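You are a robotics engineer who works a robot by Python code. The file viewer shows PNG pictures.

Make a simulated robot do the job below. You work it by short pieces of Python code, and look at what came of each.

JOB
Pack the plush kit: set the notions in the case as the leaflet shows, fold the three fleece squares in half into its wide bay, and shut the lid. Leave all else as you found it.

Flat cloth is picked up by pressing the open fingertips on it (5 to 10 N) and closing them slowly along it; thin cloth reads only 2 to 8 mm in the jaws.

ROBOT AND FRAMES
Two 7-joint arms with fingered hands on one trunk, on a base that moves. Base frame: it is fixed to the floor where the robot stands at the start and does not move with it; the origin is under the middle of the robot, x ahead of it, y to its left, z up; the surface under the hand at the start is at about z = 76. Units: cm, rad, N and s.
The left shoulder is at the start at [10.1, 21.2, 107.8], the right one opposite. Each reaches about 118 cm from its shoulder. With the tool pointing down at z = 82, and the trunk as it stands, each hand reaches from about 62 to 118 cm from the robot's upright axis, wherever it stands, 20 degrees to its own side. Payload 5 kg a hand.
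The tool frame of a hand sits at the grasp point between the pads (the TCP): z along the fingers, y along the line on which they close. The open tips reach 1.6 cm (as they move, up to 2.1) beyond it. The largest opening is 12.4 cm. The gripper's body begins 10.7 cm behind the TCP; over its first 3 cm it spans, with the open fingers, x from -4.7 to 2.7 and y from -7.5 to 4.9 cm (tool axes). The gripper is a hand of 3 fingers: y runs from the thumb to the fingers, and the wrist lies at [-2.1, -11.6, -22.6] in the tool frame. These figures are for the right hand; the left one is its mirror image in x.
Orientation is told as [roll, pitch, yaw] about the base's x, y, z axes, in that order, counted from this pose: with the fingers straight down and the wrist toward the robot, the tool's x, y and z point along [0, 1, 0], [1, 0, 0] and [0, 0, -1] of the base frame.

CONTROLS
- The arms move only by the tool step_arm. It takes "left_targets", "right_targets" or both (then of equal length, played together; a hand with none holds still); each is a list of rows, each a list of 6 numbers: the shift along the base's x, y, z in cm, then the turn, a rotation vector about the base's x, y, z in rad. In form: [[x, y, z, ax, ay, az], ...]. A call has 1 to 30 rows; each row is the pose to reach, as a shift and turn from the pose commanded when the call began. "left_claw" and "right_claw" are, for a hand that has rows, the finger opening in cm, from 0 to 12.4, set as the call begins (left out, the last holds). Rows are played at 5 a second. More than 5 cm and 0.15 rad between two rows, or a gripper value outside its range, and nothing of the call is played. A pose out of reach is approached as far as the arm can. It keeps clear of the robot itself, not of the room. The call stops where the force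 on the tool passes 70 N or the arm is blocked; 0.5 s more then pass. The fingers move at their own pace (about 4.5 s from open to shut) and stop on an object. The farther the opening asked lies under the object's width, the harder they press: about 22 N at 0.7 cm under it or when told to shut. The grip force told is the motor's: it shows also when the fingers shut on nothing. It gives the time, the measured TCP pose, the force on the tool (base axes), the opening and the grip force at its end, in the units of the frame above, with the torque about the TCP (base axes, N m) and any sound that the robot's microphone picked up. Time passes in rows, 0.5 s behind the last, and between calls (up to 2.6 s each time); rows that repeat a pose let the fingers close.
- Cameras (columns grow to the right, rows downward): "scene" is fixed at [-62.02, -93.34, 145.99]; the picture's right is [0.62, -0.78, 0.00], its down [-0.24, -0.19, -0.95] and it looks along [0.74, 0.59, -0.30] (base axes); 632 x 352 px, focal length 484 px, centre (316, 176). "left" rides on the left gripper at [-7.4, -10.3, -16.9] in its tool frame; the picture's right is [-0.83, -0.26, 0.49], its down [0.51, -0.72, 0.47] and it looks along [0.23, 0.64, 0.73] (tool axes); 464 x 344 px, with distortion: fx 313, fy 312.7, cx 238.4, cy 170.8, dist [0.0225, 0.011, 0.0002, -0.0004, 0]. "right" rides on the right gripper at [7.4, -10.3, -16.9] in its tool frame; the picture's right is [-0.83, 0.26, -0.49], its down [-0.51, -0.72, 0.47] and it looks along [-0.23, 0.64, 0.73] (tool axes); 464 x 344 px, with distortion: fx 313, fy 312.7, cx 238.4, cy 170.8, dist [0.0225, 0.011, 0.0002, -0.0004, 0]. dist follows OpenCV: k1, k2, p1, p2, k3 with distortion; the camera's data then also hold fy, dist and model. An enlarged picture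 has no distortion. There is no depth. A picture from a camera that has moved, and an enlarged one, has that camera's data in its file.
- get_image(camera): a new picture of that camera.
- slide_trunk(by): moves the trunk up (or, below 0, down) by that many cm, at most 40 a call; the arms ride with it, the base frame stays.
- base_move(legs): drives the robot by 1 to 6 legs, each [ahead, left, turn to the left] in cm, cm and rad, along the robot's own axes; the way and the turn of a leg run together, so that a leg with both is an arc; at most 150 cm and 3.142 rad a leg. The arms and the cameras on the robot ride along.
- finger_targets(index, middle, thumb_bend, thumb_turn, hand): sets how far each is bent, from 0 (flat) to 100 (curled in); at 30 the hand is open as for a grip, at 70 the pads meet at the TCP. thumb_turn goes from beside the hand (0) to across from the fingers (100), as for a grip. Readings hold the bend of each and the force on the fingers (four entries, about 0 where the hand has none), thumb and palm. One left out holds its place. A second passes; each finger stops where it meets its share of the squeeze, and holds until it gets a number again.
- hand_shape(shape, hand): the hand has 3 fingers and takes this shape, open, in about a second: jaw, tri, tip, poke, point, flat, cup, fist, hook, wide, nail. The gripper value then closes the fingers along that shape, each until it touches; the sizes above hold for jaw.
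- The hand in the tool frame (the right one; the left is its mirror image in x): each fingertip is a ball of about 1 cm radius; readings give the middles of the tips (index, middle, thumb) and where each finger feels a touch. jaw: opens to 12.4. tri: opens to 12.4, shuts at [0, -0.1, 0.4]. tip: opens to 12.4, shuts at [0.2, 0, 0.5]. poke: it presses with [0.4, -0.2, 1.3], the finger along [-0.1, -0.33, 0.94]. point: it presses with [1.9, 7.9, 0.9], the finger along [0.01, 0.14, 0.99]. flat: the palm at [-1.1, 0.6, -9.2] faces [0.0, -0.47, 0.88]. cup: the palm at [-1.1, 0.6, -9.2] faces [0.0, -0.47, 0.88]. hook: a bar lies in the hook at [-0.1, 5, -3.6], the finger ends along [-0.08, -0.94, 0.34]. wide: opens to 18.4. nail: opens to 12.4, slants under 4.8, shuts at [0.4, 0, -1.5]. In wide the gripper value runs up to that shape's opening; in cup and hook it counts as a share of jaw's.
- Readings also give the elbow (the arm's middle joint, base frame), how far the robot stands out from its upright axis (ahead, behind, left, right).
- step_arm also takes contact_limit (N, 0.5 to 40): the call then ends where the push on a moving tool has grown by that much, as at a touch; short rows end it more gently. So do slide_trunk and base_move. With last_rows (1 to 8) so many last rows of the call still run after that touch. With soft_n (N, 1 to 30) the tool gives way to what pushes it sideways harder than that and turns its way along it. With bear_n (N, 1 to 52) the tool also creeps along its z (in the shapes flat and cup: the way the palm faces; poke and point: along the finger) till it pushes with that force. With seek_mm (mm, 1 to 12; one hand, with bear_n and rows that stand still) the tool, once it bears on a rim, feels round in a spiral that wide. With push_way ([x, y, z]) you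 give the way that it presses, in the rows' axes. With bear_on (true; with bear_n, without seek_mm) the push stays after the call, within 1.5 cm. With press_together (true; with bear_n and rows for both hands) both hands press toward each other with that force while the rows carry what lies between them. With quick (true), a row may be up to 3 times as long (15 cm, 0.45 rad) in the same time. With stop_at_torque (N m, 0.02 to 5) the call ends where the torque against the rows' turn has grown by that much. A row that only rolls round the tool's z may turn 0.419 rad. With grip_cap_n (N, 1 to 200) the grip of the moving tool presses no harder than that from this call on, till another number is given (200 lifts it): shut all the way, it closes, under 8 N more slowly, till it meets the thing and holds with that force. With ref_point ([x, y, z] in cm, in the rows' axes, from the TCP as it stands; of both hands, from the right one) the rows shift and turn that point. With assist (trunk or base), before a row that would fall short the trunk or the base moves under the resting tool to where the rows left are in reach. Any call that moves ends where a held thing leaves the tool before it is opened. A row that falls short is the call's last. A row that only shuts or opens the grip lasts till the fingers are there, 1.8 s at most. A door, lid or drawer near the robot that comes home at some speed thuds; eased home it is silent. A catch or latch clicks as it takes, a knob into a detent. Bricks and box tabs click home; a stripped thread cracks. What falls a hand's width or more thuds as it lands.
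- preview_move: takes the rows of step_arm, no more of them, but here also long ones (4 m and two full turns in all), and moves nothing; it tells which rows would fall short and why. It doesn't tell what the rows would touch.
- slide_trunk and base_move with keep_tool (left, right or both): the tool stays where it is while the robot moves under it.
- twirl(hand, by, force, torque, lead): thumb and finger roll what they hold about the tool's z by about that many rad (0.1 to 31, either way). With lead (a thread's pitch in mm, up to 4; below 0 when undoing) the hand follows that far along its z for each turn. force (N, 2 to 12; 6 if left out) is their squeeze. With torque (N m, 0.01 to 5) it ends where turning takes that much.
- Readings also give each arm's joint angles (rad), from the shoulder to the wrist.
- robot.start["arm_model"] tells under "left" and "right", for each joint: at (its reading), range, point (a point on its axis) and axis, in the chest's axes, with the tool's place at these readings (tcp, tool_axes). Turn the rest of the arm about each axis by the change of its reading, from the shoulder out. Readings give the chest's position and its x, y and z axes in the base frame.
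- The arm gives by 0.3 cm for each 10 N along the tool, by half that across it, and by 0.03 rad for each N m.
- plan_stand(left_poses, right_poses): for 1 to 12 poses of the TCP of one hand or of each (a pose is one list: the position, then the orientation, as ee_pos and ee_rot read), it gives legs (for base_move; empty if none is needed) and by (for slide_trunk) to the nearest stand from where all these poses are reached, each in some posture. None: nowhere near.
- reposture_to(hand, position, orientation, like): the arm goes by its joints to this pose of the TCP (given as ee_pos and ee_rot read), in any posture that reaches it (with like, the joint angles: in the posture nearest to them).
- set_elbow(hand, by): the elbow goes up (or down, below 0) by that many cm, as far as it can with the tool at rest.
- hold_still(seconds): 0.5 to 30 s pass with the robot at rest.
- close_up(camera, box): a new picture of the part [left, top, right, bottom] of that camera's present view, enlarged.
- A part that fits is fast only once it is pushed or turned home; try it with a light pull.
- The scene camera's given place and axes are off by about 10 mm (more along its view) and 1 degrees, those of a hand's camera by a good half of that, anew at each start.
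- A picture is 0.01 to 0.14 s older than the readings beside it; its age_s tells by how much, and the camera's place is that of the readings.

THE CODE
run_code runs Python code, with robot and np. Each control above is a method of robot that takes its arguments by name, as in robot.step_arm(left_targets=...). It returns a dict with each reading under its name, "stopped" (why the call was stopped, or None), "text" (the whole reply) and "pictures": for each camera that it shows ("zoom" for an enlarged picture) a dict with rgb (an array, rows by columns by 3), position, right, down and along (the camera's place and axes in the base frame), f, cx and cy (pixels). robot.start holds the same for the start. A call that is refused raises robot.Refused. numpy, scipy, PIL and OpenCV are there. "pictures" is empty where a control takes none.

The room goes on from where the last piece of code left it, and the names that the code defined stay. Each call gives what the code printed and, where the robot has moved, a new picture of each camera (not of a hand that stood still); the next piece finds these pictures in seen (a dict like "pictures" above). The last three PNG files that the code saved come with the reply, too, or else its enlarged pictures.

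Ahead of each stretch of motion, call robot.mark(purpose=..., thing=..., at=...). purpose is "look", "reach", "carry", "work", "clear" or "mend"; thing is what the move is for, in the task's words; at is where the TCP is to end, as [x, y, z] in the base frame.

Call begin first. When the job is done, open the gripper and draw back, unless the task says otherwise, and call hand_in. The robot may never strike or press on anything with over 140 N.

Request:
begin()

```text
The code runs in /workdir/runs/start0.
time: 0.0
left_ee_pos: [52.63, 56.13, 121.61]
left_ee_rot: [-0.002, -0.01, 0.002]
left_wrist_force: [0.0, 0.0, 0.0]
left_torque: [0.0, 0.0, 0.0]
left_opening: 12.36
left_gripper_force: 0.0
left_shape: jaw
left_bend: [30.0, 30.0, 30.0, 97.0]
left_finger forces: [0.0, 0.0, 0.0, 0.1, 0.0, 0.1]
left_fingertips: [[-0.92, 7.07, 0.39], [1.53, 7.09, 0.48], [-0.08, -7.17, 0.21]]
left_joint angles: [0.791, 1.599, 0.696, 1.876, 1.653, -1.747, 0.332]
left_elbow: [12.21, 68.91, 111.9]
right_ee_pos: [75.23, 1.52, 118.55]
right_ee_rot: [-0.004, 0.004, 0.001]
right_wrist_force: [0.0, 0.0, 0.0]
right_torque: [0.0, 0.0, 0.0]
right_opening: 12.36
right_gripper_force: 0.1
right_shape: jaw
right_bend: [30.0, 30.0, 30.0, 97.0]
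right_finger forces: [0.0, 0.1, 0.0, 0.1, 0.0, 0.1]
right_fingertips: [[0.94, 7.08, 0.45], [-1.61, 7.21, 0.57], [0.03, -7.19, 0.21]]
right_joint angles: [2.601, 0.475, -1.354, 1.693, 1.36, -1.695, 1.178]
right_elbow: [50.61, -39.9, 125.39]
trunk travel left (down, up): [-26.7, 29.6]
robot x, y, heading: [-0.05, -0.51, 0.0]
stands out: [85.0, 30.0, 76.0, 48.0]
chest position: [8.46, 0.01, 109.04]
chest axes: [[0.8034, -0.0001, -0.5955], [0.0001, 1.0, 0.0], [0.5955, 0.0, 0.8034]]
at 0 s; pictures: scene, right, left
```

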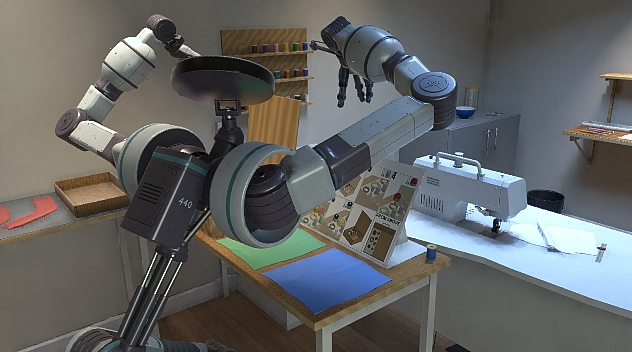

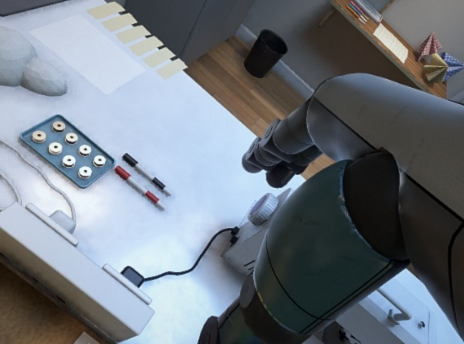

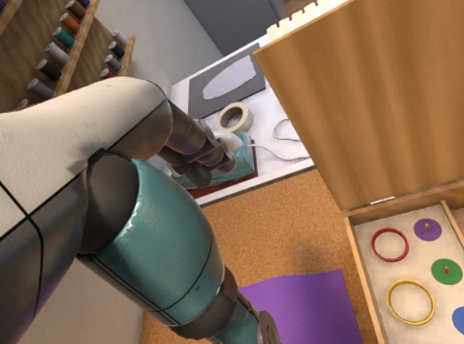

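```python
import numpy as np, cv2
from PIL import Image
print(robot.start.keys())
for k,v in robot.start['pictures'].items():
    print(k,{a:(b if a!='rgb' else b.shape) for a,b in v.items()})
print(robot.start['arm_model'])
r=robot.close_up(camera='scene',box=[310,150,440,275])
Image.fromarray(r['pictures']['zoom']['rgb']).save('z1.png')
print(r['text'])
r=robot.close_up(camera='scene',box=[180,160,460,340])
Image.fromarray(r['pictures']['zoom']['rgb']).save('z2.png')
r=robot.close_up(camera='left',box=[240,140,464,344])
Image.fromarray(r['pictures']['zoom']['rgb']).save('z3.png')
```

```text
dict_keys(['stopped', 'text', 'time', 'left_ee_pos', 'left_ee_rot', 'left_wrist_force', 'left_torque', 'left_opening', 'left_gripper_force', 'left_shape', 'left_bend', 'left_finger forces', 'left_fingertips', 'left_joint angles', 'left_elbow', 'right_ee_pos', 'right_ee_rot', 'right_wrist_force', 'right_torque', 'right_opening', 'right_gripper_force', 'right_shape', 'right_bend', 'right_finger forces', 'right_fingertips', 'right_joint angles', 'right_elbow', 'trunk travel left (down, up)', 'robot x, y, heading', 'stands out', 'chest position', 'chest axes', 'pictures', 'arm_model'])
scene {'position': array([-62.02, -93.34, 145.99]), 'right': array([ 0.6242, -0.7812,  0.    ]), 'down': array([-0.2377, -0.1899, -0.9526]), 'along': array([ 0.7442,  0.5947, -0.3042]), 'f': 483.6, 'cx': 316.0, 'cy': 176.0, 'age_s': 0.105, 'rgb': (352, 632, 3)}
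right {'position': array([ 64.96,   8.91, 135.51]), 'right': array([ 0.2652, -0.8278,  0.4944]), 'down': array([-0.7224, -0.5102, -0.4669]), 'along': array([ 0.6387, -0.2332, -0.7332]), 'f': 313.0, 'cx': 238.4, 'cy': 170.8, 'fy': 312.7, 'dist': array([ 0.0225,  0.011 ,  0.0002, -0.0004,  0.    ]), 'model': 'radial', 'age_s': 0.028, 'rgb': (344, 464, 3)}
left {'position': array([ 42.08,  48.71, 138.35]), 'right': array([-0.2562, -0.8317, -0.4927]), 'down': array([-0.7181,  0.5049, -0.479 ]), 'along': array([ 0.6471,  0.2311, -0.7266]), 'f': 313.0, 'cx': 238.4, 'cy': 170.8, 'fy': 312.7, 'dist': array([ 0.0225,  0.011 ,  0.0002, -0.0004,  0.    ]), 'model': 'radial', 'age_s': 0.022, 'rgb': (344, 464, 3)}
{'left': {'at': [0.79011, 1.59942, 0.69674, 1.87675, 1.65352, -1.7476, 0.33196], 'range': [[-1.15192, 2.96706], [-0.40143, 2.56563], [-2.56563, 2.56563], [0.03491, 2.51327], [-2.86234, 2.86234], [-2.00713, 2.00713], [-3.00197, 3.00197]], 'point': [[2.0, 12.79, 0.0], [2.0, 21.17, 0.0], [1.71, 35.52, 0.29], [1.33, 68.93, 4.54], [2.57, 67.83, 19.02], [5.16, 58.27, 47.37], [10.44, 58.27, 45.86]], 'axis': [[0.0, -1.0, 0.0], [0.7037, 0.0, 0.7105], [0.0203, -0.9996, -0.0201], [0.9963, 0.0219, -0.0835], [-0.0861, 0.3185, -0.944], [-0.0882, -0.9462, -0.3112], [-0.9618, -0.0004, 0.2739]], 'slides': [False, False, False, False, False, False, False], 'tcp': [28.0, 56.13, 36.38], 'tool_axes': [[-0.0011, 1.0, -0.0024], [0.7976, 0.0023, 0.6032], [0.6033, -0.0012, -0.7976]]}, 'right': {'at': [2.60037, 0.47421, -1.35438, 1.69314, 1.35979, -1.69506, 1.17775], 'range': [[-1.15192, 2.96706], [-0.40143, 2.56563], [-2.56563, 2.56563], [0.03491, 2.51327], [-2.86234, 2.86234], [-2.00713, 2.00713], [-3.00197, 3.00197]], 'point': [[2.0, -12.8, 0.0], [2.0, -21.17, 0.0], [8.58, -27.73, 10.94], [24.09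, -39.9, 38.25], [25.59, -28.17, 46.78], [25.27, -0.6, 58.68], [30.54, -0.6, 57.11]], 'axis': [[0.0, -1.0, 0.0], [0.8571, 0.0, -0.5151], [0.4583, -0.4566, 0.7625], [-0.8876, -0.1911, 0.4191], [-0.0106, 0.9181, 0.3962], [0.2643, -0.3795, 0.8866], [0.9583, -0.0005, -0.2858]], 'slides': [False, False, False, False, False, False, False], 'tcp': [47.97, 1.5, 47.39], 'tool_axes': [[-0.0006, 1.0, -0.0037], [0.805, 0.0027, 0.5933], [0.5933, -0.0027, -0.805]]}}
2.82 times; it has an f, cx and cy of its own
at 0 s; pictures: z1.png, z2.png, z3.png
```

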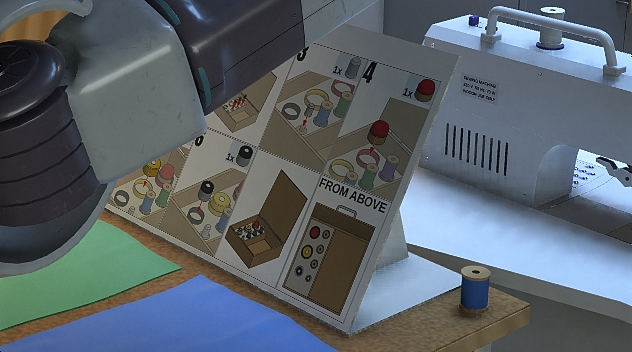

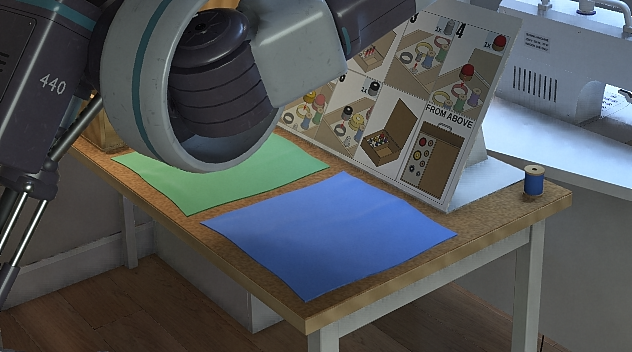

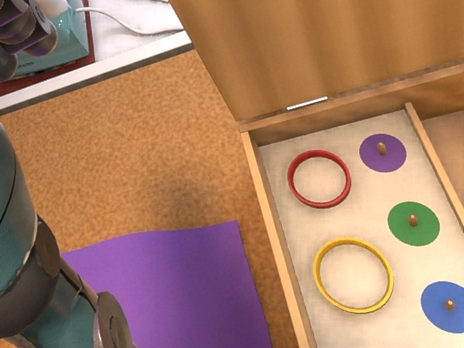

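```python
from scipy.spatial.transform import Rotation as Rot
np.set_printoptions(precision=2,suppress=True,linewidth=160)
def ray(p,u,v):
    f=p['f']; fy=p.get('fy',f)
    if p.get('dist') is not None and np.any(p.get('dist')):
        K=np.array([[f,0,p['cx']],[0,fy,p['cy']],[0,0,1.]])
        x,y=cv2.undistortPoints(np.array([[[u,v]]],float),K,np.array(p['dist'],float))[0,0]
    else:
        x,y=(u-p['cx'])/f,(v-p['cy'])/fy
    d=np.array(p['along'])+x*np.array(p['right'])+y*np.array(p['down'])
    return np.array(p['position'],float),d/np.linalg.norm(d)
def onz(p,u,v,z):
    o,d=ray(p,u,v); return o+d*(z-o[2])/d[2]
def proj(p,X):
    X=np.array(X,float)-np.array(p['position'])
    x=X@np.array(p['right']);y=X@np.array(p['down']);z=X@np.array(p['along'])
    x/=z;y/=z
    if p.get('dist') is not None:
        k1,k2,p1,p2,k3=p['dist'];r2=x*x+y*y;c=1+k1*r2+k2*r2*r2+k3*r2**3
        x,y=x*c+2*p1*x*y+p2*(r2+2*x*x),y*c+p1*(r2+2*y*y)+2*p2*x*y
    return np.array([p['cx']+p['f']*x,p['cy']+p.get('fy',p['f'])*y]).T
def tri(*obs):
    A=np.zeros((3,3));b=np.zeros(3)
    for p,u,v in obs:
        o,d=ray(p,u,v);M=np.eye(3)-np.outer(d,d);A+=M;b+=M@o
    X=np.linalg.solve(A,b)
    res=[np.linalg.norm(np.cross(X-ray(p,u,v)[0],ray(p,u,v)[1])) for p,u,v in obs]
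    return X,np.array(res)
P0=robot.start['pictures']
S=P0['scene']
for n,(u,v) in dict(blue1=(261,272),blue2=(315,313),blue3=(391,279),blue4=(333,247),green1=(216,240),green2=(254,270),green3=(326,246),tab1=(315,322),tab2=(451,257),spool=(431,262),leaf=(386,268),leaf2=(303,231)).items():
    print(n,onz(S,u,v,76))
L=P0['left']
for n,(u,v) in dict(purple=(341,270),purple2=(240,289),casec=(345,213),red=(389,245),yel=(410,302),pur=(428,229),gr=(446,271),tabl=(200,207)).items():
    print(n,onz(L,u,v,76),onz(L,u,v,82))
def zoom(cam,box,name=None):
    r=robot.close_up(camera=cam,box=box);p=r['pictures']['zoom']
    if name: Image.fromarray(p['rgb']).save(name)
    return p
zoom('scene',[315,155,430,225],'z1.png')
zoom('scene',[315,205,430,275],'z2.png')
zoom('scene',[0,130,260,280],'z3.png')
```

```text
blue1 [26.8  -1.71 76.  ]
blue2 [ 20.35 -27.2   76.  ]
blue3 [ 47.07 -33.56  76.  ]
blue4 [53.24 -8.33 76.  ]
green1 [32.92 25.59 76.  ]
green2 [26.36  0.76 76.  ]
green3 [52.4 -6.1 76. ]
tab1 [ 17.36 -29.6   76.  ]
tab2 [ 70.58 -41.3   76.  ]
spool [ 63.65 -37.9   76.  ]
leaf [ 51.79 -29.11  76.  ]
leaf2 [56.81  7.45 76.  ]
purple [62.3  55.86 76.  ] [60.36 55.17 82.  ]
purple2 [67.81 77.29 76.  ] [65.33 74.54 82.  ]
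casec [72.23 49.79 76.  ] [69.33 49.68 82.  ]
red [62.7  45.96 76.  ] [60.72 46.22 82.  ]
yel [53.11 48.18 76.  ] [52.05 48.23 82.  ]
pur [62.36 38.9  76.  ] [60.41 39.84 82.  ]
gr [55.22 40.74 76.  ] [53.95 41.51 82.  ]
tabl [93.53 82.53 76.  ] [88.58 79.28 82.  ]
at 0 s; pictures: z1.png, z2.png, z3.png
```

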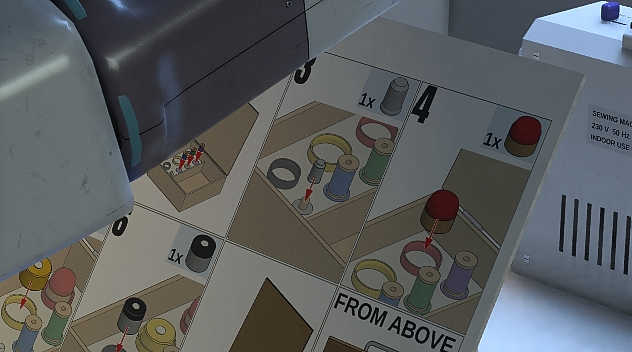

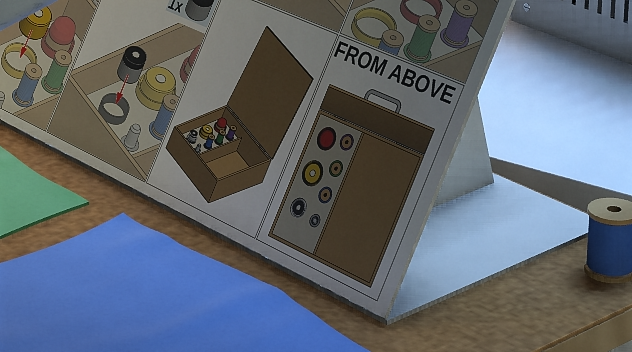

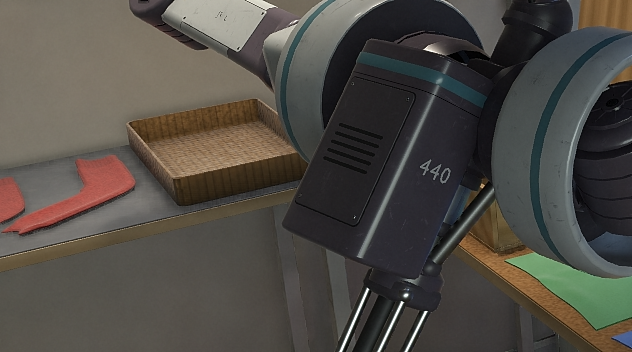

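```python
zoom('scene',[190,10,340,160],'z1.png')
zoom('right',[0,200,200,344],'z2.png')
zoom('scene',[170,180,290,260],'z3.png')
for n,(u,v) in dict(side1=(0,245),side2=(125,213)).items(): print(n,onz(S,u,v,76))
for pos in ([37,-18,78],[52,42,80],[40,13,78],[64,-38,80],[50,68,78]):
    for h in ('left','right'):
        try:
            r=robot.plan_stand(**{h+'_poses':[pos+[0,0,-0.22]]})
            print(pos,h,r['text'])
        except Exception as e: print(e)
```

```text
side1 [-13.93  78.1   76.  ]
side2 [26.98 71.61 76.  ]
[37, -18, 78] left legs: []
by: 0.0
[37, -18, 78] right legs: [[-7.5, 0.0, 0.0]]
by: 20.0
[52, 42, 80] left legs: []
by: 0.0
[52, 42, 80] right legs: []
by: 0.0
[40, 13, 78] left legs: []
by: 20.0
[40, 13, 78] right legs: []
by: 0.0
[64, -38, 80] left legs: []
by: 0.0
[64, -38, 80] right legs: []
by: 0.0
[50, 68, 78] left legs: []
by: 0.0
[50, 68, 78] right legs: [[7.5, 15.0, 0.0], [0.0, 0.0, 0.262]]
by: 0.0
at 0 s; pictures: scene, z1.png, z2.png, z3.png
```

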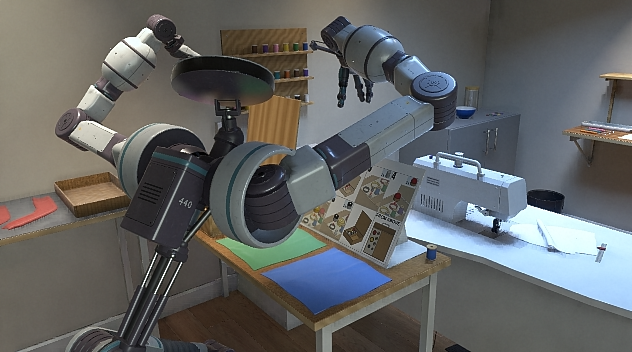

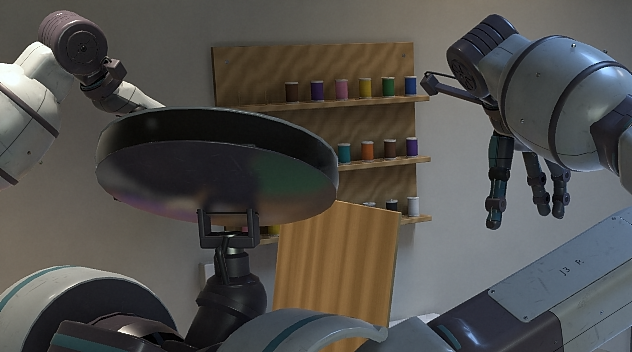

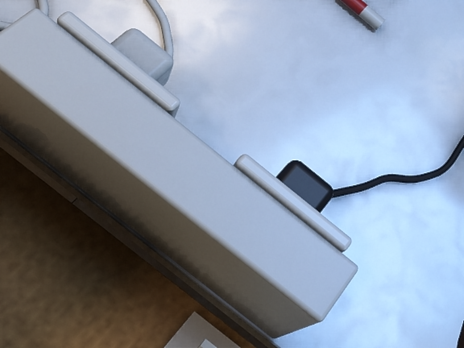

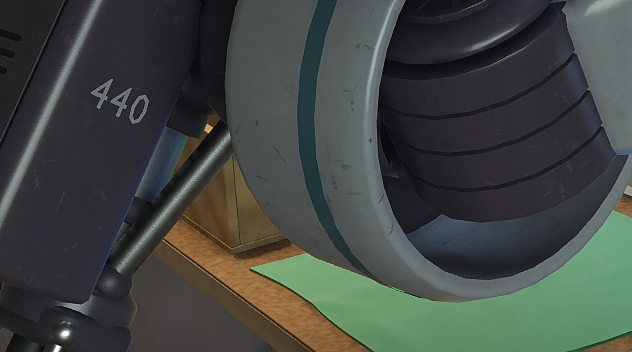

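```python
AM=robot.start['arm_model']
R0=np.array([[0,1,0],[1,0,0],[0,0,-1.]]).T  # columns tool x,y,z
def Rm(rpy): return Rot.from_euler('xyz',rpy).as_matrix()@R0
def rpy_of(R): return Rot.from_matrix(R@R0.T).as_euler('xyz')
def chest(st): return np.array(st['chest position'],float),np.array(st['chest axes'],float).T
def fk(h,q,ch):
    m=AM[h];R=np.eye(3);t=np.zeros(3);pts=[];axs=[]
    for i in range(7):
        p=np.array(m['point'][i]);a=np.array(m['axis'][i]);a=a/np.linalg.norm(a)
        pts.append(R@p+t);axs.append(R@a)
        Ri=Rot.from_rotvec(a*(q[i]-m['at'][i])).as_matrix()
        t=R@(p-Ri@p)+t;R=R@Ri
    tcp=R@np.array(m['tcp'])+t;Rt=R@np.array(m['tool_axes']).T
    c,C=ch
    return C@tcp+c,C@Rt,np.array(pts)@C.T+c,np.array(axs)@C.T
st=robot.start
for h in ('left','right'):
    p,R,pts,axs=fk(h,st[h+'_joint angles'],chest(st));print(h,p,rpy_of(R));print(pts)
CAM={'left':(np.array([-7.4,-10.3,-16.9]),np.array([-0.83,-0.26,0.49]),np.array([0.51,-0.72,0.47]),np.array([0.23,0.64,0.73])),
     'right':(np.array([7.4,-10.3,-16.9]),np.array([-0.83,0.26,-0.49]),np.array([-0.51,-0.72,0.47]),np.array([-0.23,0.64,0.73]))}
for h in CAM:
    R=Rm(st[h+'_ee_rot']);p=np.array(st[h+'_ee_pos']);c=P0[h]
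    CAM[h]=(R.T@(c['position']-p),R.T@c['right'],R.T@c['down'],R.T@c['along']);print(CAM[h])
def camat(h,p,R):
    c=CAM[h];return dict(position=np.array(p)+R@c[0],right=R@c[1],down=R@c[2],along=R@c[3],f=313.,fy=312.7,cx=238.4,cy=170.8,dist=P0[h]['dist'])
def rows_to(p0,R0_,p1,R1,n=None,ds=4.0,da=0.12):
    dp=np.array(p1,float)-p0;rv=Rot.from_matrix(R1@R0_.T).as_rotvec()
    if n is None: n=int(max(1,np.ceil(np.linalg.norm(dp)/ds),np.ceil(np.linalg.norm(rv)/da)))
    return [list(dp*k/n)+list(rv*k/n) for k in range(1,n+1)]
def pose(st,h): return np.array(st[h+'_ee_pos'],float),Rm(st[h+'_ee_rot'])
for h,p1,rpy in (('right',[45,-5,118],[0,0.0,0]),('right',[40,-10,115],[0,0.3,0]),('right',[45,-15,118],[0,0.3,0.4]),('left',[42,50,121],[0,0.4,-0.2]),('left',[40,45,125],[0,0.5,-0.3])):
    p,R=pose(st,h)
    r=robot.preview_move(**{h+'_targets':rows_to(p,R,p1,Rm(rpy))});print(h,p1,rpy,r['text'])
    c=camat(h,p1,Rm(rpy));print([onz(c,u,v,76)[:2] for u,v in((0,0),(464,0),(238,170),(0,344),(464,344))])
```

```text
left [ 52.65  56.17 121.6 ] [-0.   -0.01  0.  ]
[[ 10.07  12.8  107.85]
 [ 10.07  21.18 107.85]
 [ 10.01  35.53 108.25]
 [ 12.24  68.94 111.88]
 [ 21.86  67.86 122.77]
 [ 40.82  58.33 144.02]
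 [ 44.17  58.32 139.67]]
right [ 75.23   1.46 118.61] [-0.  0.  0.]
[[ 10.07 -12.79 107.85]
 [ 10.06 -21.16 107.85]
 [ 21.86 -27.73 112.73]
 [ 50.56 -39.93 125.45]
 [ 56.85 -28.21 131.42]
 [ 63.7   -0.65 141.19]
 [ 67.    -0.65 136.8 ]]
(array([ -7.43, -10.4 , -16.83]), array([-0.83, -0.26,  0.49]), array([ 0.51, -0.72,  0.47]), array([0.23, 0.64, 0.73]))
(array([  7.33, -10.33, -16.95]), array([-0.83,  0.26, -0.49]), array([-0.51, -0.72,  0.47]), array([-0.23,  0.64,  0.73]))
right [45, -5, 118] [0, 0.0, 0] every row is in reach
right fingertips at the last pose, as now bent (base frame): [[52.1, -4.1, 117.6], [52.2, -6.6, 117.5], [37.8, -5.0, 117.8]]
[array([92.58, 47.98]), array([ 571.52, -239.12]), array([ 86.51, -16.1 ]), array([37.22,  7.16]), array([ 74.85, -98.01])]
right [40, -10, 115] [0, 0.3, 0] every row is in reach
right fingertips at the last pose, as now bent (base frame): [[46.7, -9.1, 112.5], [46.7, -11.6, 112.4], [33.1, -10.0, 116.9]]
[array([65.2 , 33.54]), array([169.38, -68.09]), array([ 61.25, -17.65]), array([19.84,  2.26]), array([ 53.04, -88.38])]
right [45, -15, 118] [0, 0.3, 0.4] every row is in reach
right fingertips at the last pose, as now bent (base frame): [[50.8, -11.6, 115.5], [51.8, -13.9, 115.4], [38.6, -17.7, 119.9]]
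[array([51.96, 37.24]), array([194.47, -18.53]), array([ 69.09, -13.96]), array([ 20.84, -11.63]), array([ 90.1 , -85.82])]
left [42, 50, 121] [0, 0.4, -0.2] every row is in reach
left fingertips at the last pose, as now bent (base frame): [[48.1, 47.8, 117.8], [48.5, 50.3, 117.8], [35.4, 51.3, 123.6]]
[array([167.16,  82.23]), array([56.44,  1.75]), array([61.82, 54.88]), array([ 71.09, 135.32]), array([13.57, 44.03])]
left [40, 45, 125] [0, 0.5, -0.3] every row is in reach
left fingertips at the last pose, as now bent (base frame): [[45.5, 42.4, 121.2], [46.2, 44.8, 121.1], [33.9, 46.9, 128.3]]
[array([150.68,  63.37]), array([45.38, -4.24]), array([56.51, 49.63]), array([ 74.81, 132.55]), array([ 3.63, 43.74])]
at 0 s; pictures: scene
```

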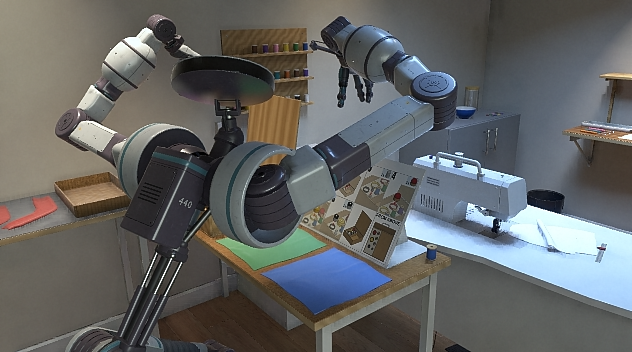

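```python
ST=[robot.start]
def show(r,hs=('left','right')):
    print('t',r.get('time'),'stopped:',r.get('stopped'))
    for h in hs:
        if h+'_ee_pos' in r:
            print(h,'pos',r[h+'_ee_pos'],'rot',r[h+'_ee_rot'],'F',r[h+'_wrist_force'],'T',r[h+'_torque'],'open',r[h+'_opening'],'grip',r[h+'_gripper_force'],'ff',r[h+'_finger forces'])
            print('   q',r[h+'_joint angles'],'elbow',r[h+'_elbow'],'tips',r[h+'_fingertips'],'bend',r[h+'_bend'])
    ex=[l for l in r['text'].split('\n') if not any(l.startswith(k) for k in ('left_','right_','time','trunk travel','robot x','stands out','chest'))]
    print(ex)
def do(fn,**k):
    r=getattr(robot,fn)(**k)
    if 'left_ee_pos' in r: ST.append(r)
    return r
pr,Rr=pose(ST[-1],'right');pl,Rl=pose(ST[-1],'left')
n=10
rr=rows_to(pr,Rr,[43,-20,118],Rm([0,0.3,0.2]),n);rl=rows_to(pl,Rl,[46,53,122],Rm([0,0.4,-0.2]),n)
print(robot.preview_move(left_targets=rl,right_targets=rr)['text'])
robot.mark(purpose='look',thing='leaflet, case and notions',at=[43,-20,118])
r=do('step_arm',left_targets=rl,right_targets=rr);show(r)
```

```text
every row is in reach
left fingertips at the last pose, as now bent (base frame): [[52.1, 50.8, 118.8], [52.5, 53.3, 118.8], [39.4, 54.3, 124.6]]
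right fingertips at the last pose, as now bent (base frame): [[49.3, -17.8, 115.5], [49.9, -20.2, 115.4], [36.2, -21.4, 119.9]]
t 2.5 stopped: None
left pos [46.02, 52.99, 122.04] rot [0.002, 0.396, -0.201] F [-0.2, -0.3, -0.6] T [0.05, -0.07, 0.02] open 12.36 grip 0.1 ff [0.0, 0.0, 0.0, 0.0, 0.1, 0.0]
   q [0.724, 1.775, 0.649, 1.808, 1.955, -1.963, 0.215] elbow [11.9, 67.6, 119.89] tips [[-0.92, 7.07, 0.39], [1.53, 7.09, 0.48], [-0.08, -7.17, 0.21]] bend [30.0, 30.0, 30.0, 97.0]
right pos [43.01, -19.99, 117.96] rot [0.004, 0.293, 0.201] F [0.1, 0.0, -0.4] T [0.0, -0.01, 0.0] open 12.38 grip 0.1 ff [0.0, 0.0, 0.0, 0.0, 0.1, 0.0]
   q [2.66, 1.051, -1.073, 2.271, 2.035, -1.902, 1.147] elbow [33.18, -61.09, 120.99] tips [[0.94, 7.08, 0.45], [-1.61, 7.21, 0.57], [0.03, -7.19, 0.21]] bend [30.0, 30.0, 30.0, 97.0]
["left joints allow a turn about the tool's z of: [1.396, -1.92]", "right joints allow a turn about the tool's z of: [0.349, -2.443]"]
at 3 s; pictures: scene, right, left
```

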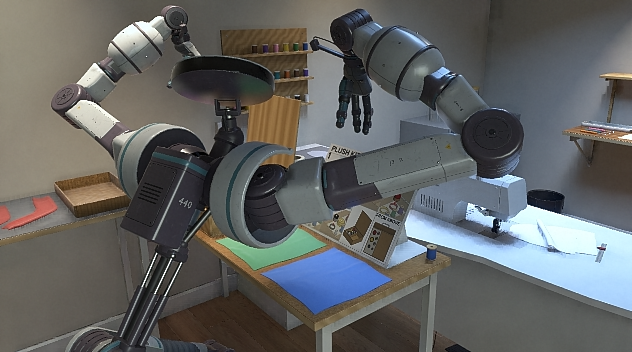

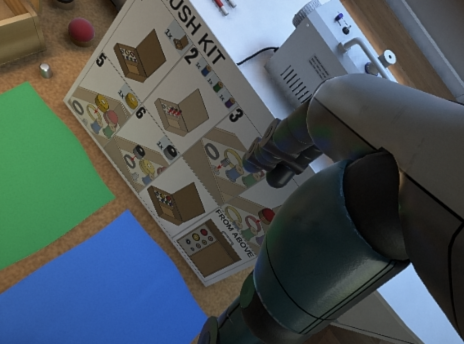

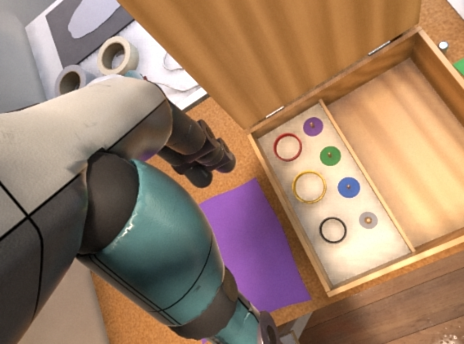

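```python
V1=dict(seen)
zoom('right',[60,0,260,150],'z1.png')
zoom('right',[0,0,140,110],'z2.png')
zoom('left',[240,10,464,310],'z3.png')
```

```text
at 3 s; pictures: z1.png, z2.png, z3.png
```

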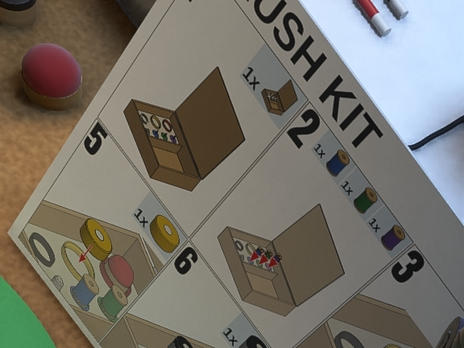

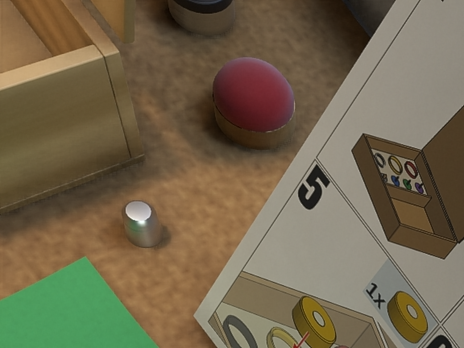

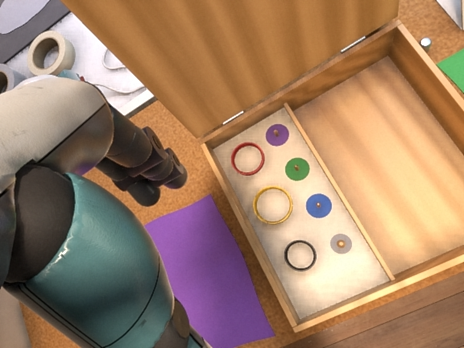

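```python
L1=V1['left'];R1=V1['right']
print('rim back left',tri((L,345,213),(L1,249,131)))
print('purple peg',tri((L,427,227),(L1,313,125)))
print('green peg',tri((L,446,269),(L1,330,154)))
print('red ring',tri((L,390,245),(L1,288,147)))
print('yel ring',tri((L,411,302),(L1,309,187)))
print('thimble top',tri((R1,42,64),(L1,443,44)))
print('green corner',tri((R1,26,78),(L1,452,63)))
print('rim back right',tri((R1,34,14),(L1,419,28)))
zoom('left',[380,0,464,90],'z1.png')
zoom('right',[30,0,150,60],'z2.png')
zoom('scene',[280,130,400,200],'z3.png')
```

```text
rim back left (array([65.44, 49.5 , 89.84]), array([0.1, 0.1]))
purple peg (array([59.46, 40.34, 85.68]), array([0.07, 0.07]))
green peg (array([53.6 , 41.68, 84.59]), array([0.03, 0.03]))
red ring (array([59.4 , 46.27, 85.85]), array([0.02, 0.02]))
yel ring (array([50.75, 48.18, 89.15]), array([0., 0.]))
thimble top (array([55.4 , 14.75, 80.98]), array([0.56, 0.56]))
green corner (array([52.28, 15.31, 78.95]), array([0.5, 0.5]))
rim back right (array([58.6 , 18.13, 87.22]), array([0.48, 0.48]))
at 3 s; pictures: z1.png, z2.png, z3.png
```

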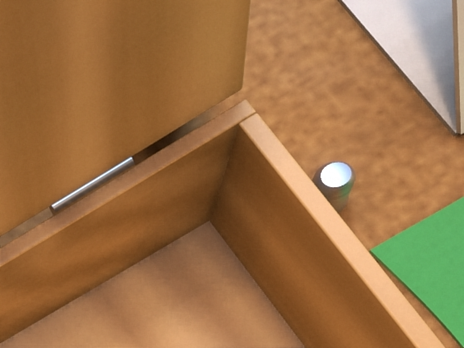

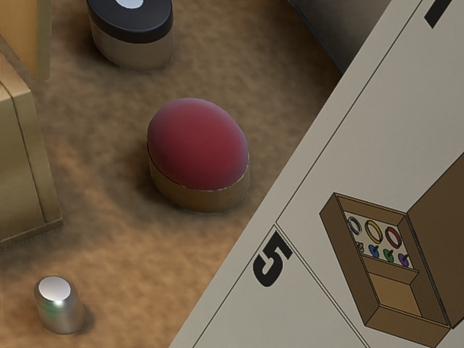

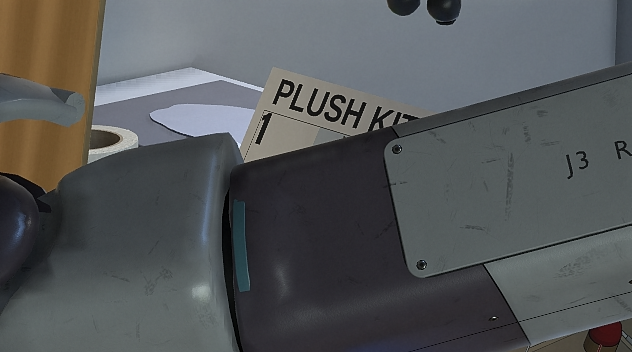

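```python
ZA=zoom('left',[265,105,385,255],'z1.png')
ZB=zoom('scene',[405,235,460,275],'z2.png')
ZC=zoom('left',[80,200,330,344],'z3.png')
```

```text
at 3 s; pictures: z1.png, z2.png, z3.png
```

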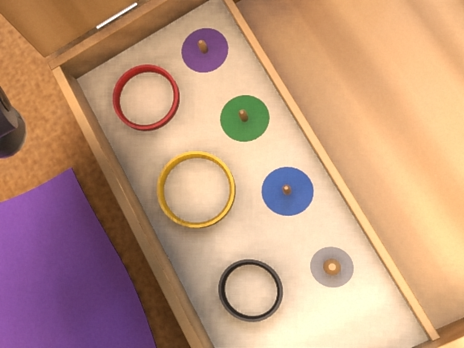

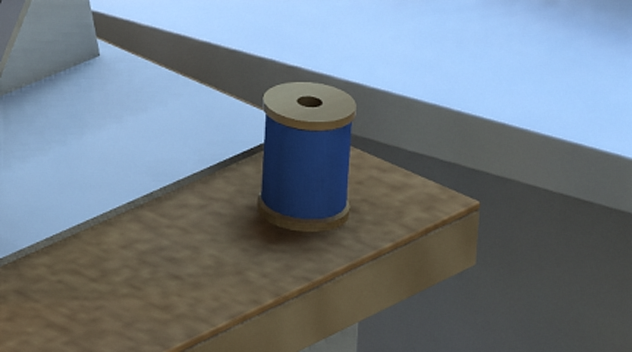

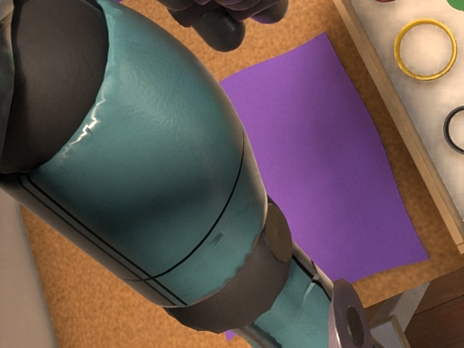

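```python
zoom('left',[160,100,280,200],'z1.png')
Image.fromarray(L['rgb']).resize((464*2,344*2),Image.LANCZOS).save('z2.png')
Image.fromarray(L1['rgb']).resize((464*2,344*2),Image.LANCZOS).save('z3.png')
```

```text
at 3 s; pictures: z1.png, z2.png, z3.png
```

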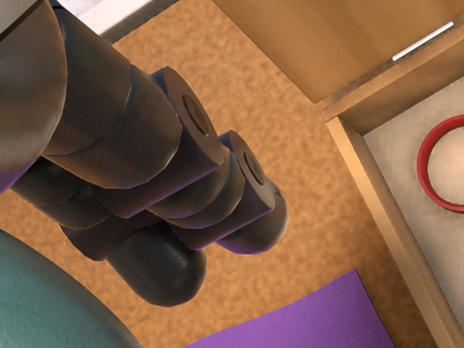

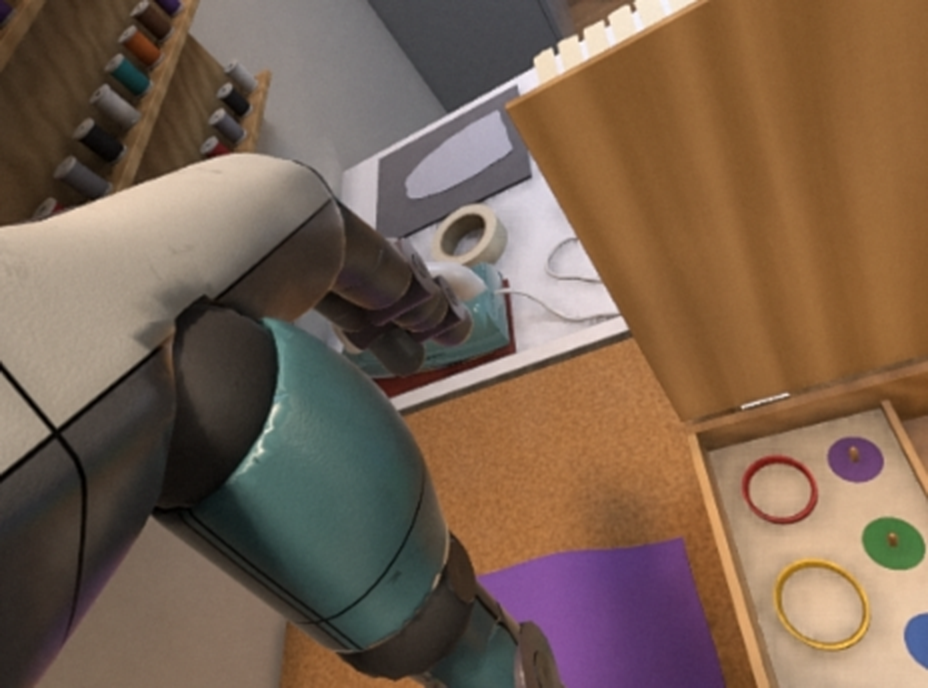

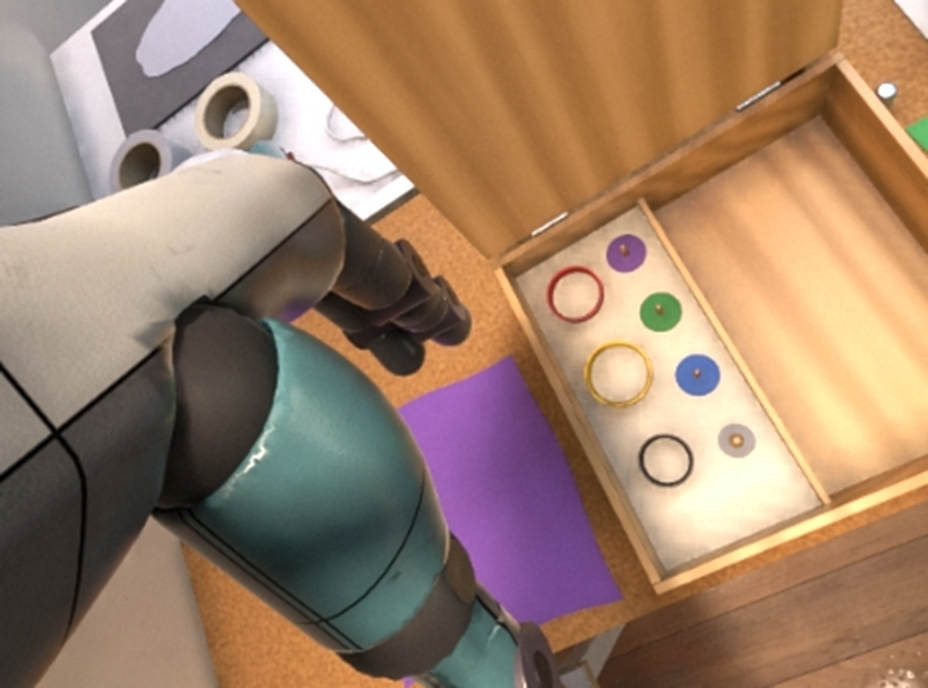

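```python
def ortho(p,z,x0,x1,y0,y1,s=6,th=0.0):
    # image: up = +U, left=+V
    us=np.arange(x1,x0,-1/s);vs=np.arange(y1,y0,-1/s)
    VV,UU=np.meshgrid(vs,us)
    X=np.stack([UU*np.cos(th)-VV*np.sin(th),UU*np.sin(th)+VV*np.cos(th),np.full_like(UU,z)],-1).reshape(-1,3)
    uv=proj(p,X).reshape(UU.shape+(2,)).astype(np.float32)
    dep=((X-p['position'])@p['along']).reshape(UU.shape)
    uv[dep<=0]=-100
    return cv2.remap(p['rgb'],uv[...,0],uv[...,1],cv2.INTER_CUBIC)
def grid(im,x0,x1,y0,y1,s,step=10):
    im=im.copy()
    for x in np.arange(np.ceil(x0/step)*step,x1,step):
        r=int((x1-x)*s);cv2.line(im,(0,r),(im.shape[1],r),(255,255,255),1);cv2.putText(im,'%g'%x,(2,r-2),0,0.4,(0,255,255),1)
    for y in np.arange(np.ceil(y0/step)*step,y1,step):
        c=int((y1-y)*s);cv2.line(im,(c,0),(c,im.shape[0]),(255,255,255),1);cv2.putText(im,'%g'%y,(c+2,12),0,0.4,(0,255,255),1)
    return im
B=(10,105,-50,100)
ims=[grid(ortho(p,76,*B,s=4),*B,4) for p in (L,P0['right'],L1,R1)]
Image.fromarray(np.vstack([np.hstack(ims[:2]),np.hstack(ims[2:])])).save('z1.png')
Image.fromarray(grid(ortho(S,76,*B,s=6),*B,6)).save('z2.png')
```

```text
at 3 s; pictures: z1.png, z2.png
```

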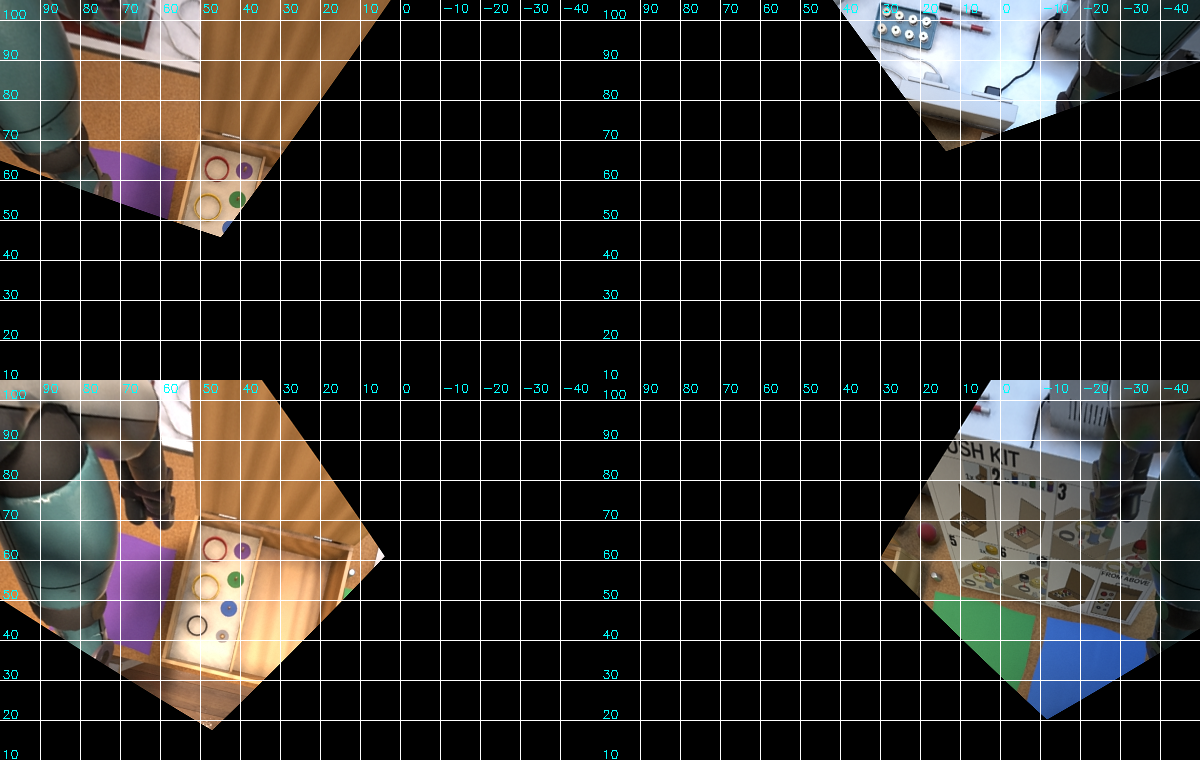

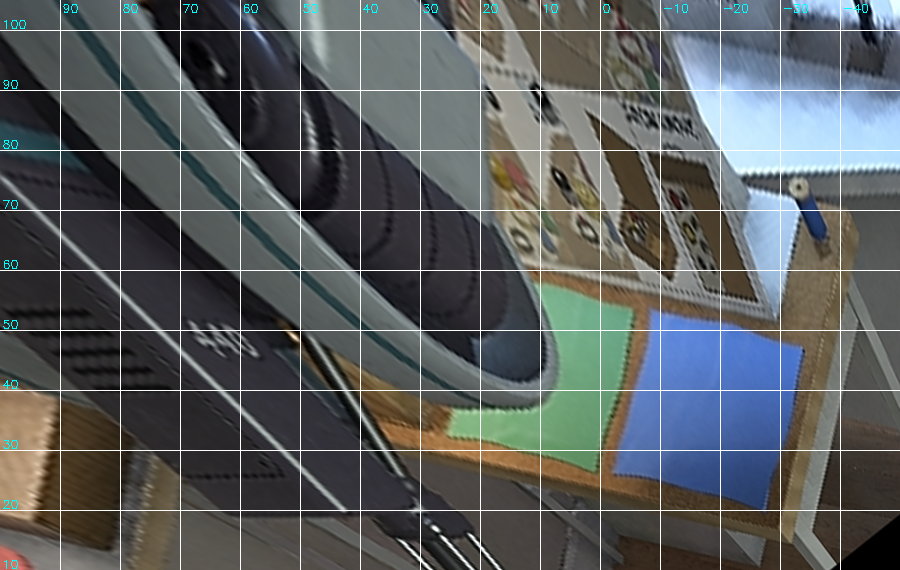

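```python
S1=V1['scene']
print('lid top left',tri((L,254,52),(S1,255,94)), [onz(L,254,52,z) for z in (110,115,120)])
print('teal spool',tri((L,64,37),(S1,271,74)))
print('leaflet top left', [onz(S1,332,144,z) for z in (100,103,106)])
print('leaflet top right', [onz(S,422,169,z) for z in (100,103,106)])
print('leaflet bl',onz(R1,64,100,77),'br',onz(R1,205,288,77),tri((R1,205,288),(S,386,268)))
print('blue bl',tri((R1,129,209),(S,334,247)))
print('green br',tri((R1,117,197),(S,327,245)))
print('lid top right', [onz(S1,301,100,z) for z in (110,115,120)])
for z in (86,88,90): print(z,[onz(L1,u,v,z) for u,v in((249,131),(419,27),(329,295))])
zoom('scene',[235,80,325,150],'z1.png');
```

```text
lid top left (array([ 75.62,  48.51, 117.76]), array([0.45, 0.45])) [array([ 87.18,  48.64, 110.  ]), array([ 79.22,  48.65, 115.  ]), array([ 71.27,  48.66, 120.  ])]
teal spool (array([121.77,  83.34, 120.02]), array([0.19, 0.19]))
leaflet top left [array([ 86.84,  17.54, 100.  ]), array([ 77.13,  10.3 , 103.  ]), array([ 67.42,   3.07, 106.  ])]
leaflet top right [array([ 78.04, -25.84, 100.  ]), array([ 68.91, -30.25, 103.  ]), array([ 59.77, -34.65, 106.  ])]
leaflet bl [53.59  9.62 77.  ] br [ 43.44 -32.37  77.  ] (array([ 43.82, -32.36,  80.13]), array([1.15, 1.15]))
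blue bl (array([ 45.97, -12.9 ,  80.11]), array([0.94, 0.94]))
green br (array([ 46.29, -10.  ,  79.82]), array([0.91, 0.91]))
lid top right [array([115.54,  57.79, 110.  ]), array([ 90.87,  36.8 , 115.  ]), array([ 66.2,  15.8, 120. ])]
86 [array([67.1 , 49.69, 86.  ]), array([59.62, 17.24, 86.  ]), array([35.95, 57.55, 86.  ])]
88 [array([66.18, 49.57, 88.  ]), array([58.97, 18.29, 88.  ]), array([36.15, 57.15, 88.  ])]
90 [array([65.26, 49.45, 90.  ]), array([58.32, 19.34, 90.  ]), array([36.35, 56.74, 90.  ])]
at 3 s; pictures: z1.png
```

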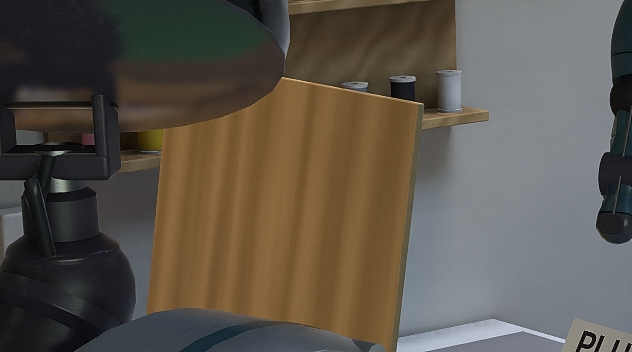

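```python
TH=np.radians(-12.5)
Uv=np.array([np.cos(TH),np.sin(TH),0]);Vv=np.array([-np.sin(TH),np.cos(TH),0]);Zv=np.array([0,0,1.])
def T2B(u,v,z): return u*Uv+v*Vv+z*Zv
def B2T(p): p=np.array(p,float);return np.array([p@Uv,p@Vv,p[2]])
tp=[66,-38,112];tR=Rm([0,0,1.35])
c=camat('right',tp,tR)
for q in ((60,0,77),(60,25,77),(60,45,77),(68,45,77),(65,80,77),(65,105,77),(64.5,-27.7,80)):
    print(q,proj(c,T2B(*q)))
pr,Rr=pose(ST[-1],'right')
rr=rows_to(pr,Rr,tp,tR)
print(len(rr),robot.preview_move(right_targets=rr)['text'])
```

```text
(60, 0, 77) [122.75 159.45]
(60, 25, 77) [175.44  85.41]
(60, 45, 77) [203.49  45.68]
(68, 45, 77) [227.79  62.77]
(65, 80, 77) [248.7   7.3]
(65, 105, 77) [263.65 -17.43]
(64.5, -27.7, 80) [ 48.16 323.61]
10 every row is in reach
right fingertips at the last pose, as now bent (base frame): [[66.7, -30.9, 111.6], [69.1, -31.4, 111.5], [64.4, -45.1, 111.9]]
at 3 s; pictures: scene
```

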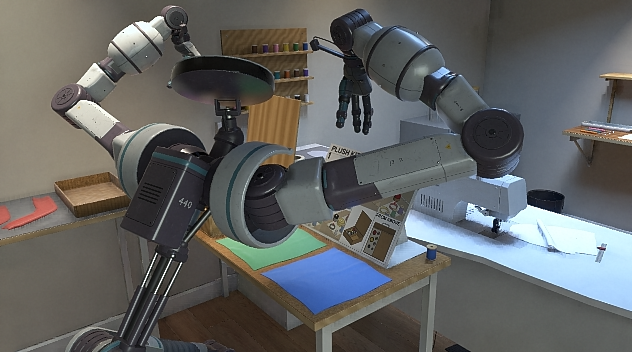

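```python
o,d=ray(R1,238,67);t=(60-o@Uv)/(d@Uv);print('leaflet top if U=60',o+t*d)
tp=[66,-39,114];tR=Rm([0,-0.1,1.35])
rr=rows_to(pr,Rr,tp,tR)
print(robot.preview_move(right_targets=rr)['text'])
robot.mark(purpose='reach',thing='blue spool',at=tp)
r=do('step_arm',right_targets=rr,right_claw=7.5);show(r,['right'])
```

```text
leaflet top if U=60 [ 58.93 -11.38 110.54]
every row is in reach
right fingertips at the last pose, as now bent (base frame): [[66.7, -31.9, 114.3], [69.1, -32.3, 114.2], [64.4, -46.0, 113.1]]
t 5.2 stopped: None
right pos [66.0, -39.03, 114.01] rot [0.0, -0.101, 1.352] F [-0.3, -0.1, -0.1] T [0.02, -0.06, -0.03] open 7.46 grip 0.1 ff [0.0, 0.0, 0.0, 0.0, 0.0, 0.1]
   q [2.217, 1.19, -0.974, 1.602, 2.176, -1.655, -0.724] elbow [30.52, -64.52, 110.09] tips [[0.82, 4.67, 0.48], [-1.52, 4.68, 0.51], [0.0, -4.87, 0.43]] bend [46.0, 46.0, 46.0, 99.0]
["right joints allow a turn about the tool's z of: [2.443, -0.873]"]
at 5 s; pictures: scene, right
```

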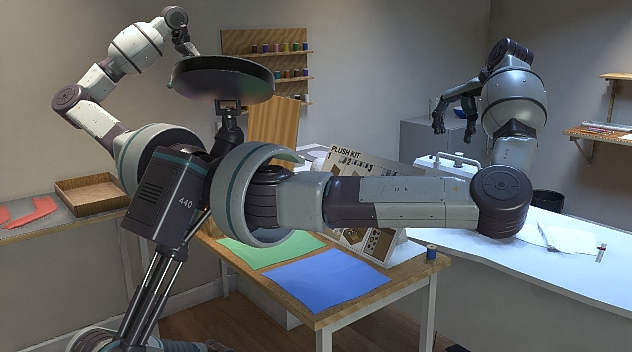

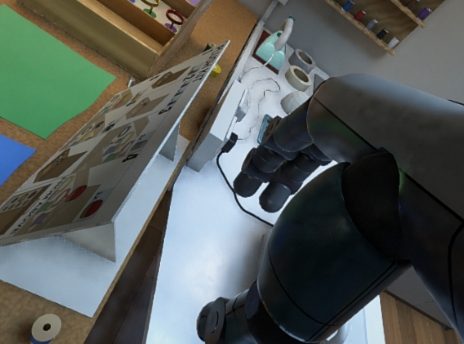

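```python
V2=dict(seen);R2=V2['right'];S2=V2['scene']
Z2a=zoom('right',[170,0,290,100],'z1.png')
Z2b=zoom('right',[10,285,90,344],'z2.png')
Z2c=zoom('right',[0,0,240,180],'z3.png')
```

```text
at 5 s; pictures: z1.png, z2.png, z3.png
```

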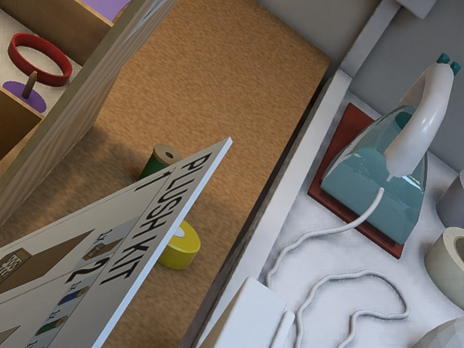

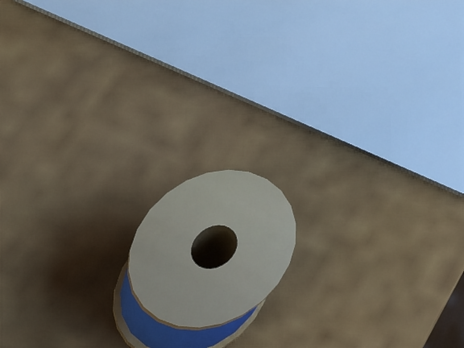

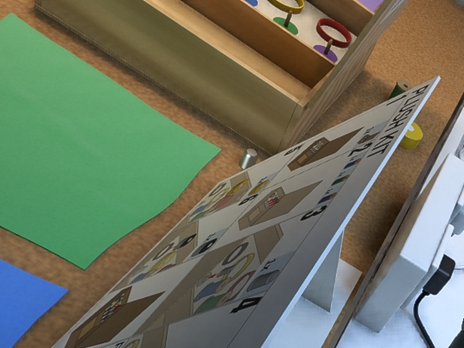

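```python
import time
print({k:v for k,v in Z2a.items() if k!='rgb'});print({k:v for k,v in R2.items() if k!='rgb'})
def hires(cam,k=3,region=None):
    base=robot.get_image(camera=cam)['pictures'][cam];H,W=base['rgb'].shape[:2]
    out=dict(position=base['position'],right=base['right'],down=base['down'],along=base['along'],f=base['f']*k,cx=(base['cx']+0.5)*k-0.5,cy=(base['cy']+0.5)*k-0.5,cam=cam)
    img=np.zeros((H*k,W*k,3),np.uint8)
    w,h=W/k,H/k
    l,t,r_,b=region or (0,0,W,H)
    nx=int(np.ceil((r_-l)/(w*0.94))) if r_-l>w else 1;ny=int(np.ceil((b-t)/(h*0.94))) if b-t>h else 1
    for x0 in np.linspace(l,max(l,r_-w),nx):
        for y0 in np.linspace(t,max(t,b-h),ny):
            x0=min(x0,W-w);y0=min(y0,H-h)
            z=robot.close_up(camera=cam,box=[float(x0),float(y0),float(x0+w),float(y0+h)])['pictures']['zoom']
            Ko=np.array([[out['f'],0,out['cx']],[0,out['f'],out['cy']],[0,0,1]]);Kz=np.array([[z['f'],0,z['cx']],[0,z.get('fy',z['f']),z['cy']],[0,0,1]])
            Ro=np.array([out['right'],out['down'],out['along']]);Rz=np.array([z['right'],z['down'],z['along']])
            Hm=Ko@Ro@np.linalg.inv(Rz)@np.linalg.inv(Kz)
            wi=cv2.warpPerspective(z['rgb'],Hm,(W*k,H*k),flags=cv2.INTER_CUBIC)
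            m=cv2.warpPerspective(np.ones(z['rgb'].shape[:2],np.uint8)*255,Hm,(W*k,H*k))
            m=cv2.erode((m==255).astype(np.uint8),np.ones((3,3)))>0
            img[m]=wi[m]
    out['rgb']=img;out['st']=ST[-1]
    return out
t0=time.time();HR2=hires('right');print(time.time()-t0)
Image.fromarray(HR2['rgb']).save('z1.png')
```

```text
{'position': array([ 56.25, -49.1 , 129.86]), 'right': array([0.86, 0.03, 0.51]), 'down': array([ 0.35, -0.77, -0.54]), 'along': array([ 0.38,  0.64, -0.66]), 'f': 1100.1, 'cx': 261.2, 'cy': 596.5, 'age_s': 0.029}
{'position': array([ 56.25, -49.1 , 129.86]), 'right': array([0.86, 0.03, 0.51]), 'down': array([ 0.35, -0.77, -0.54]), 'along': array([ 0.38,  0.64, -0.66]), 'f': 313.0, 'cx': 238.4, 'cy': 170.8, 'fy': 312.7, 'dist': array([ 0.02,  0.01,  0.  , -0.  ,  0.  ]), 'model': 'radial', 'age_s': 0.029}
7.091901063919067
at 5 s; pictures: z1.png
```

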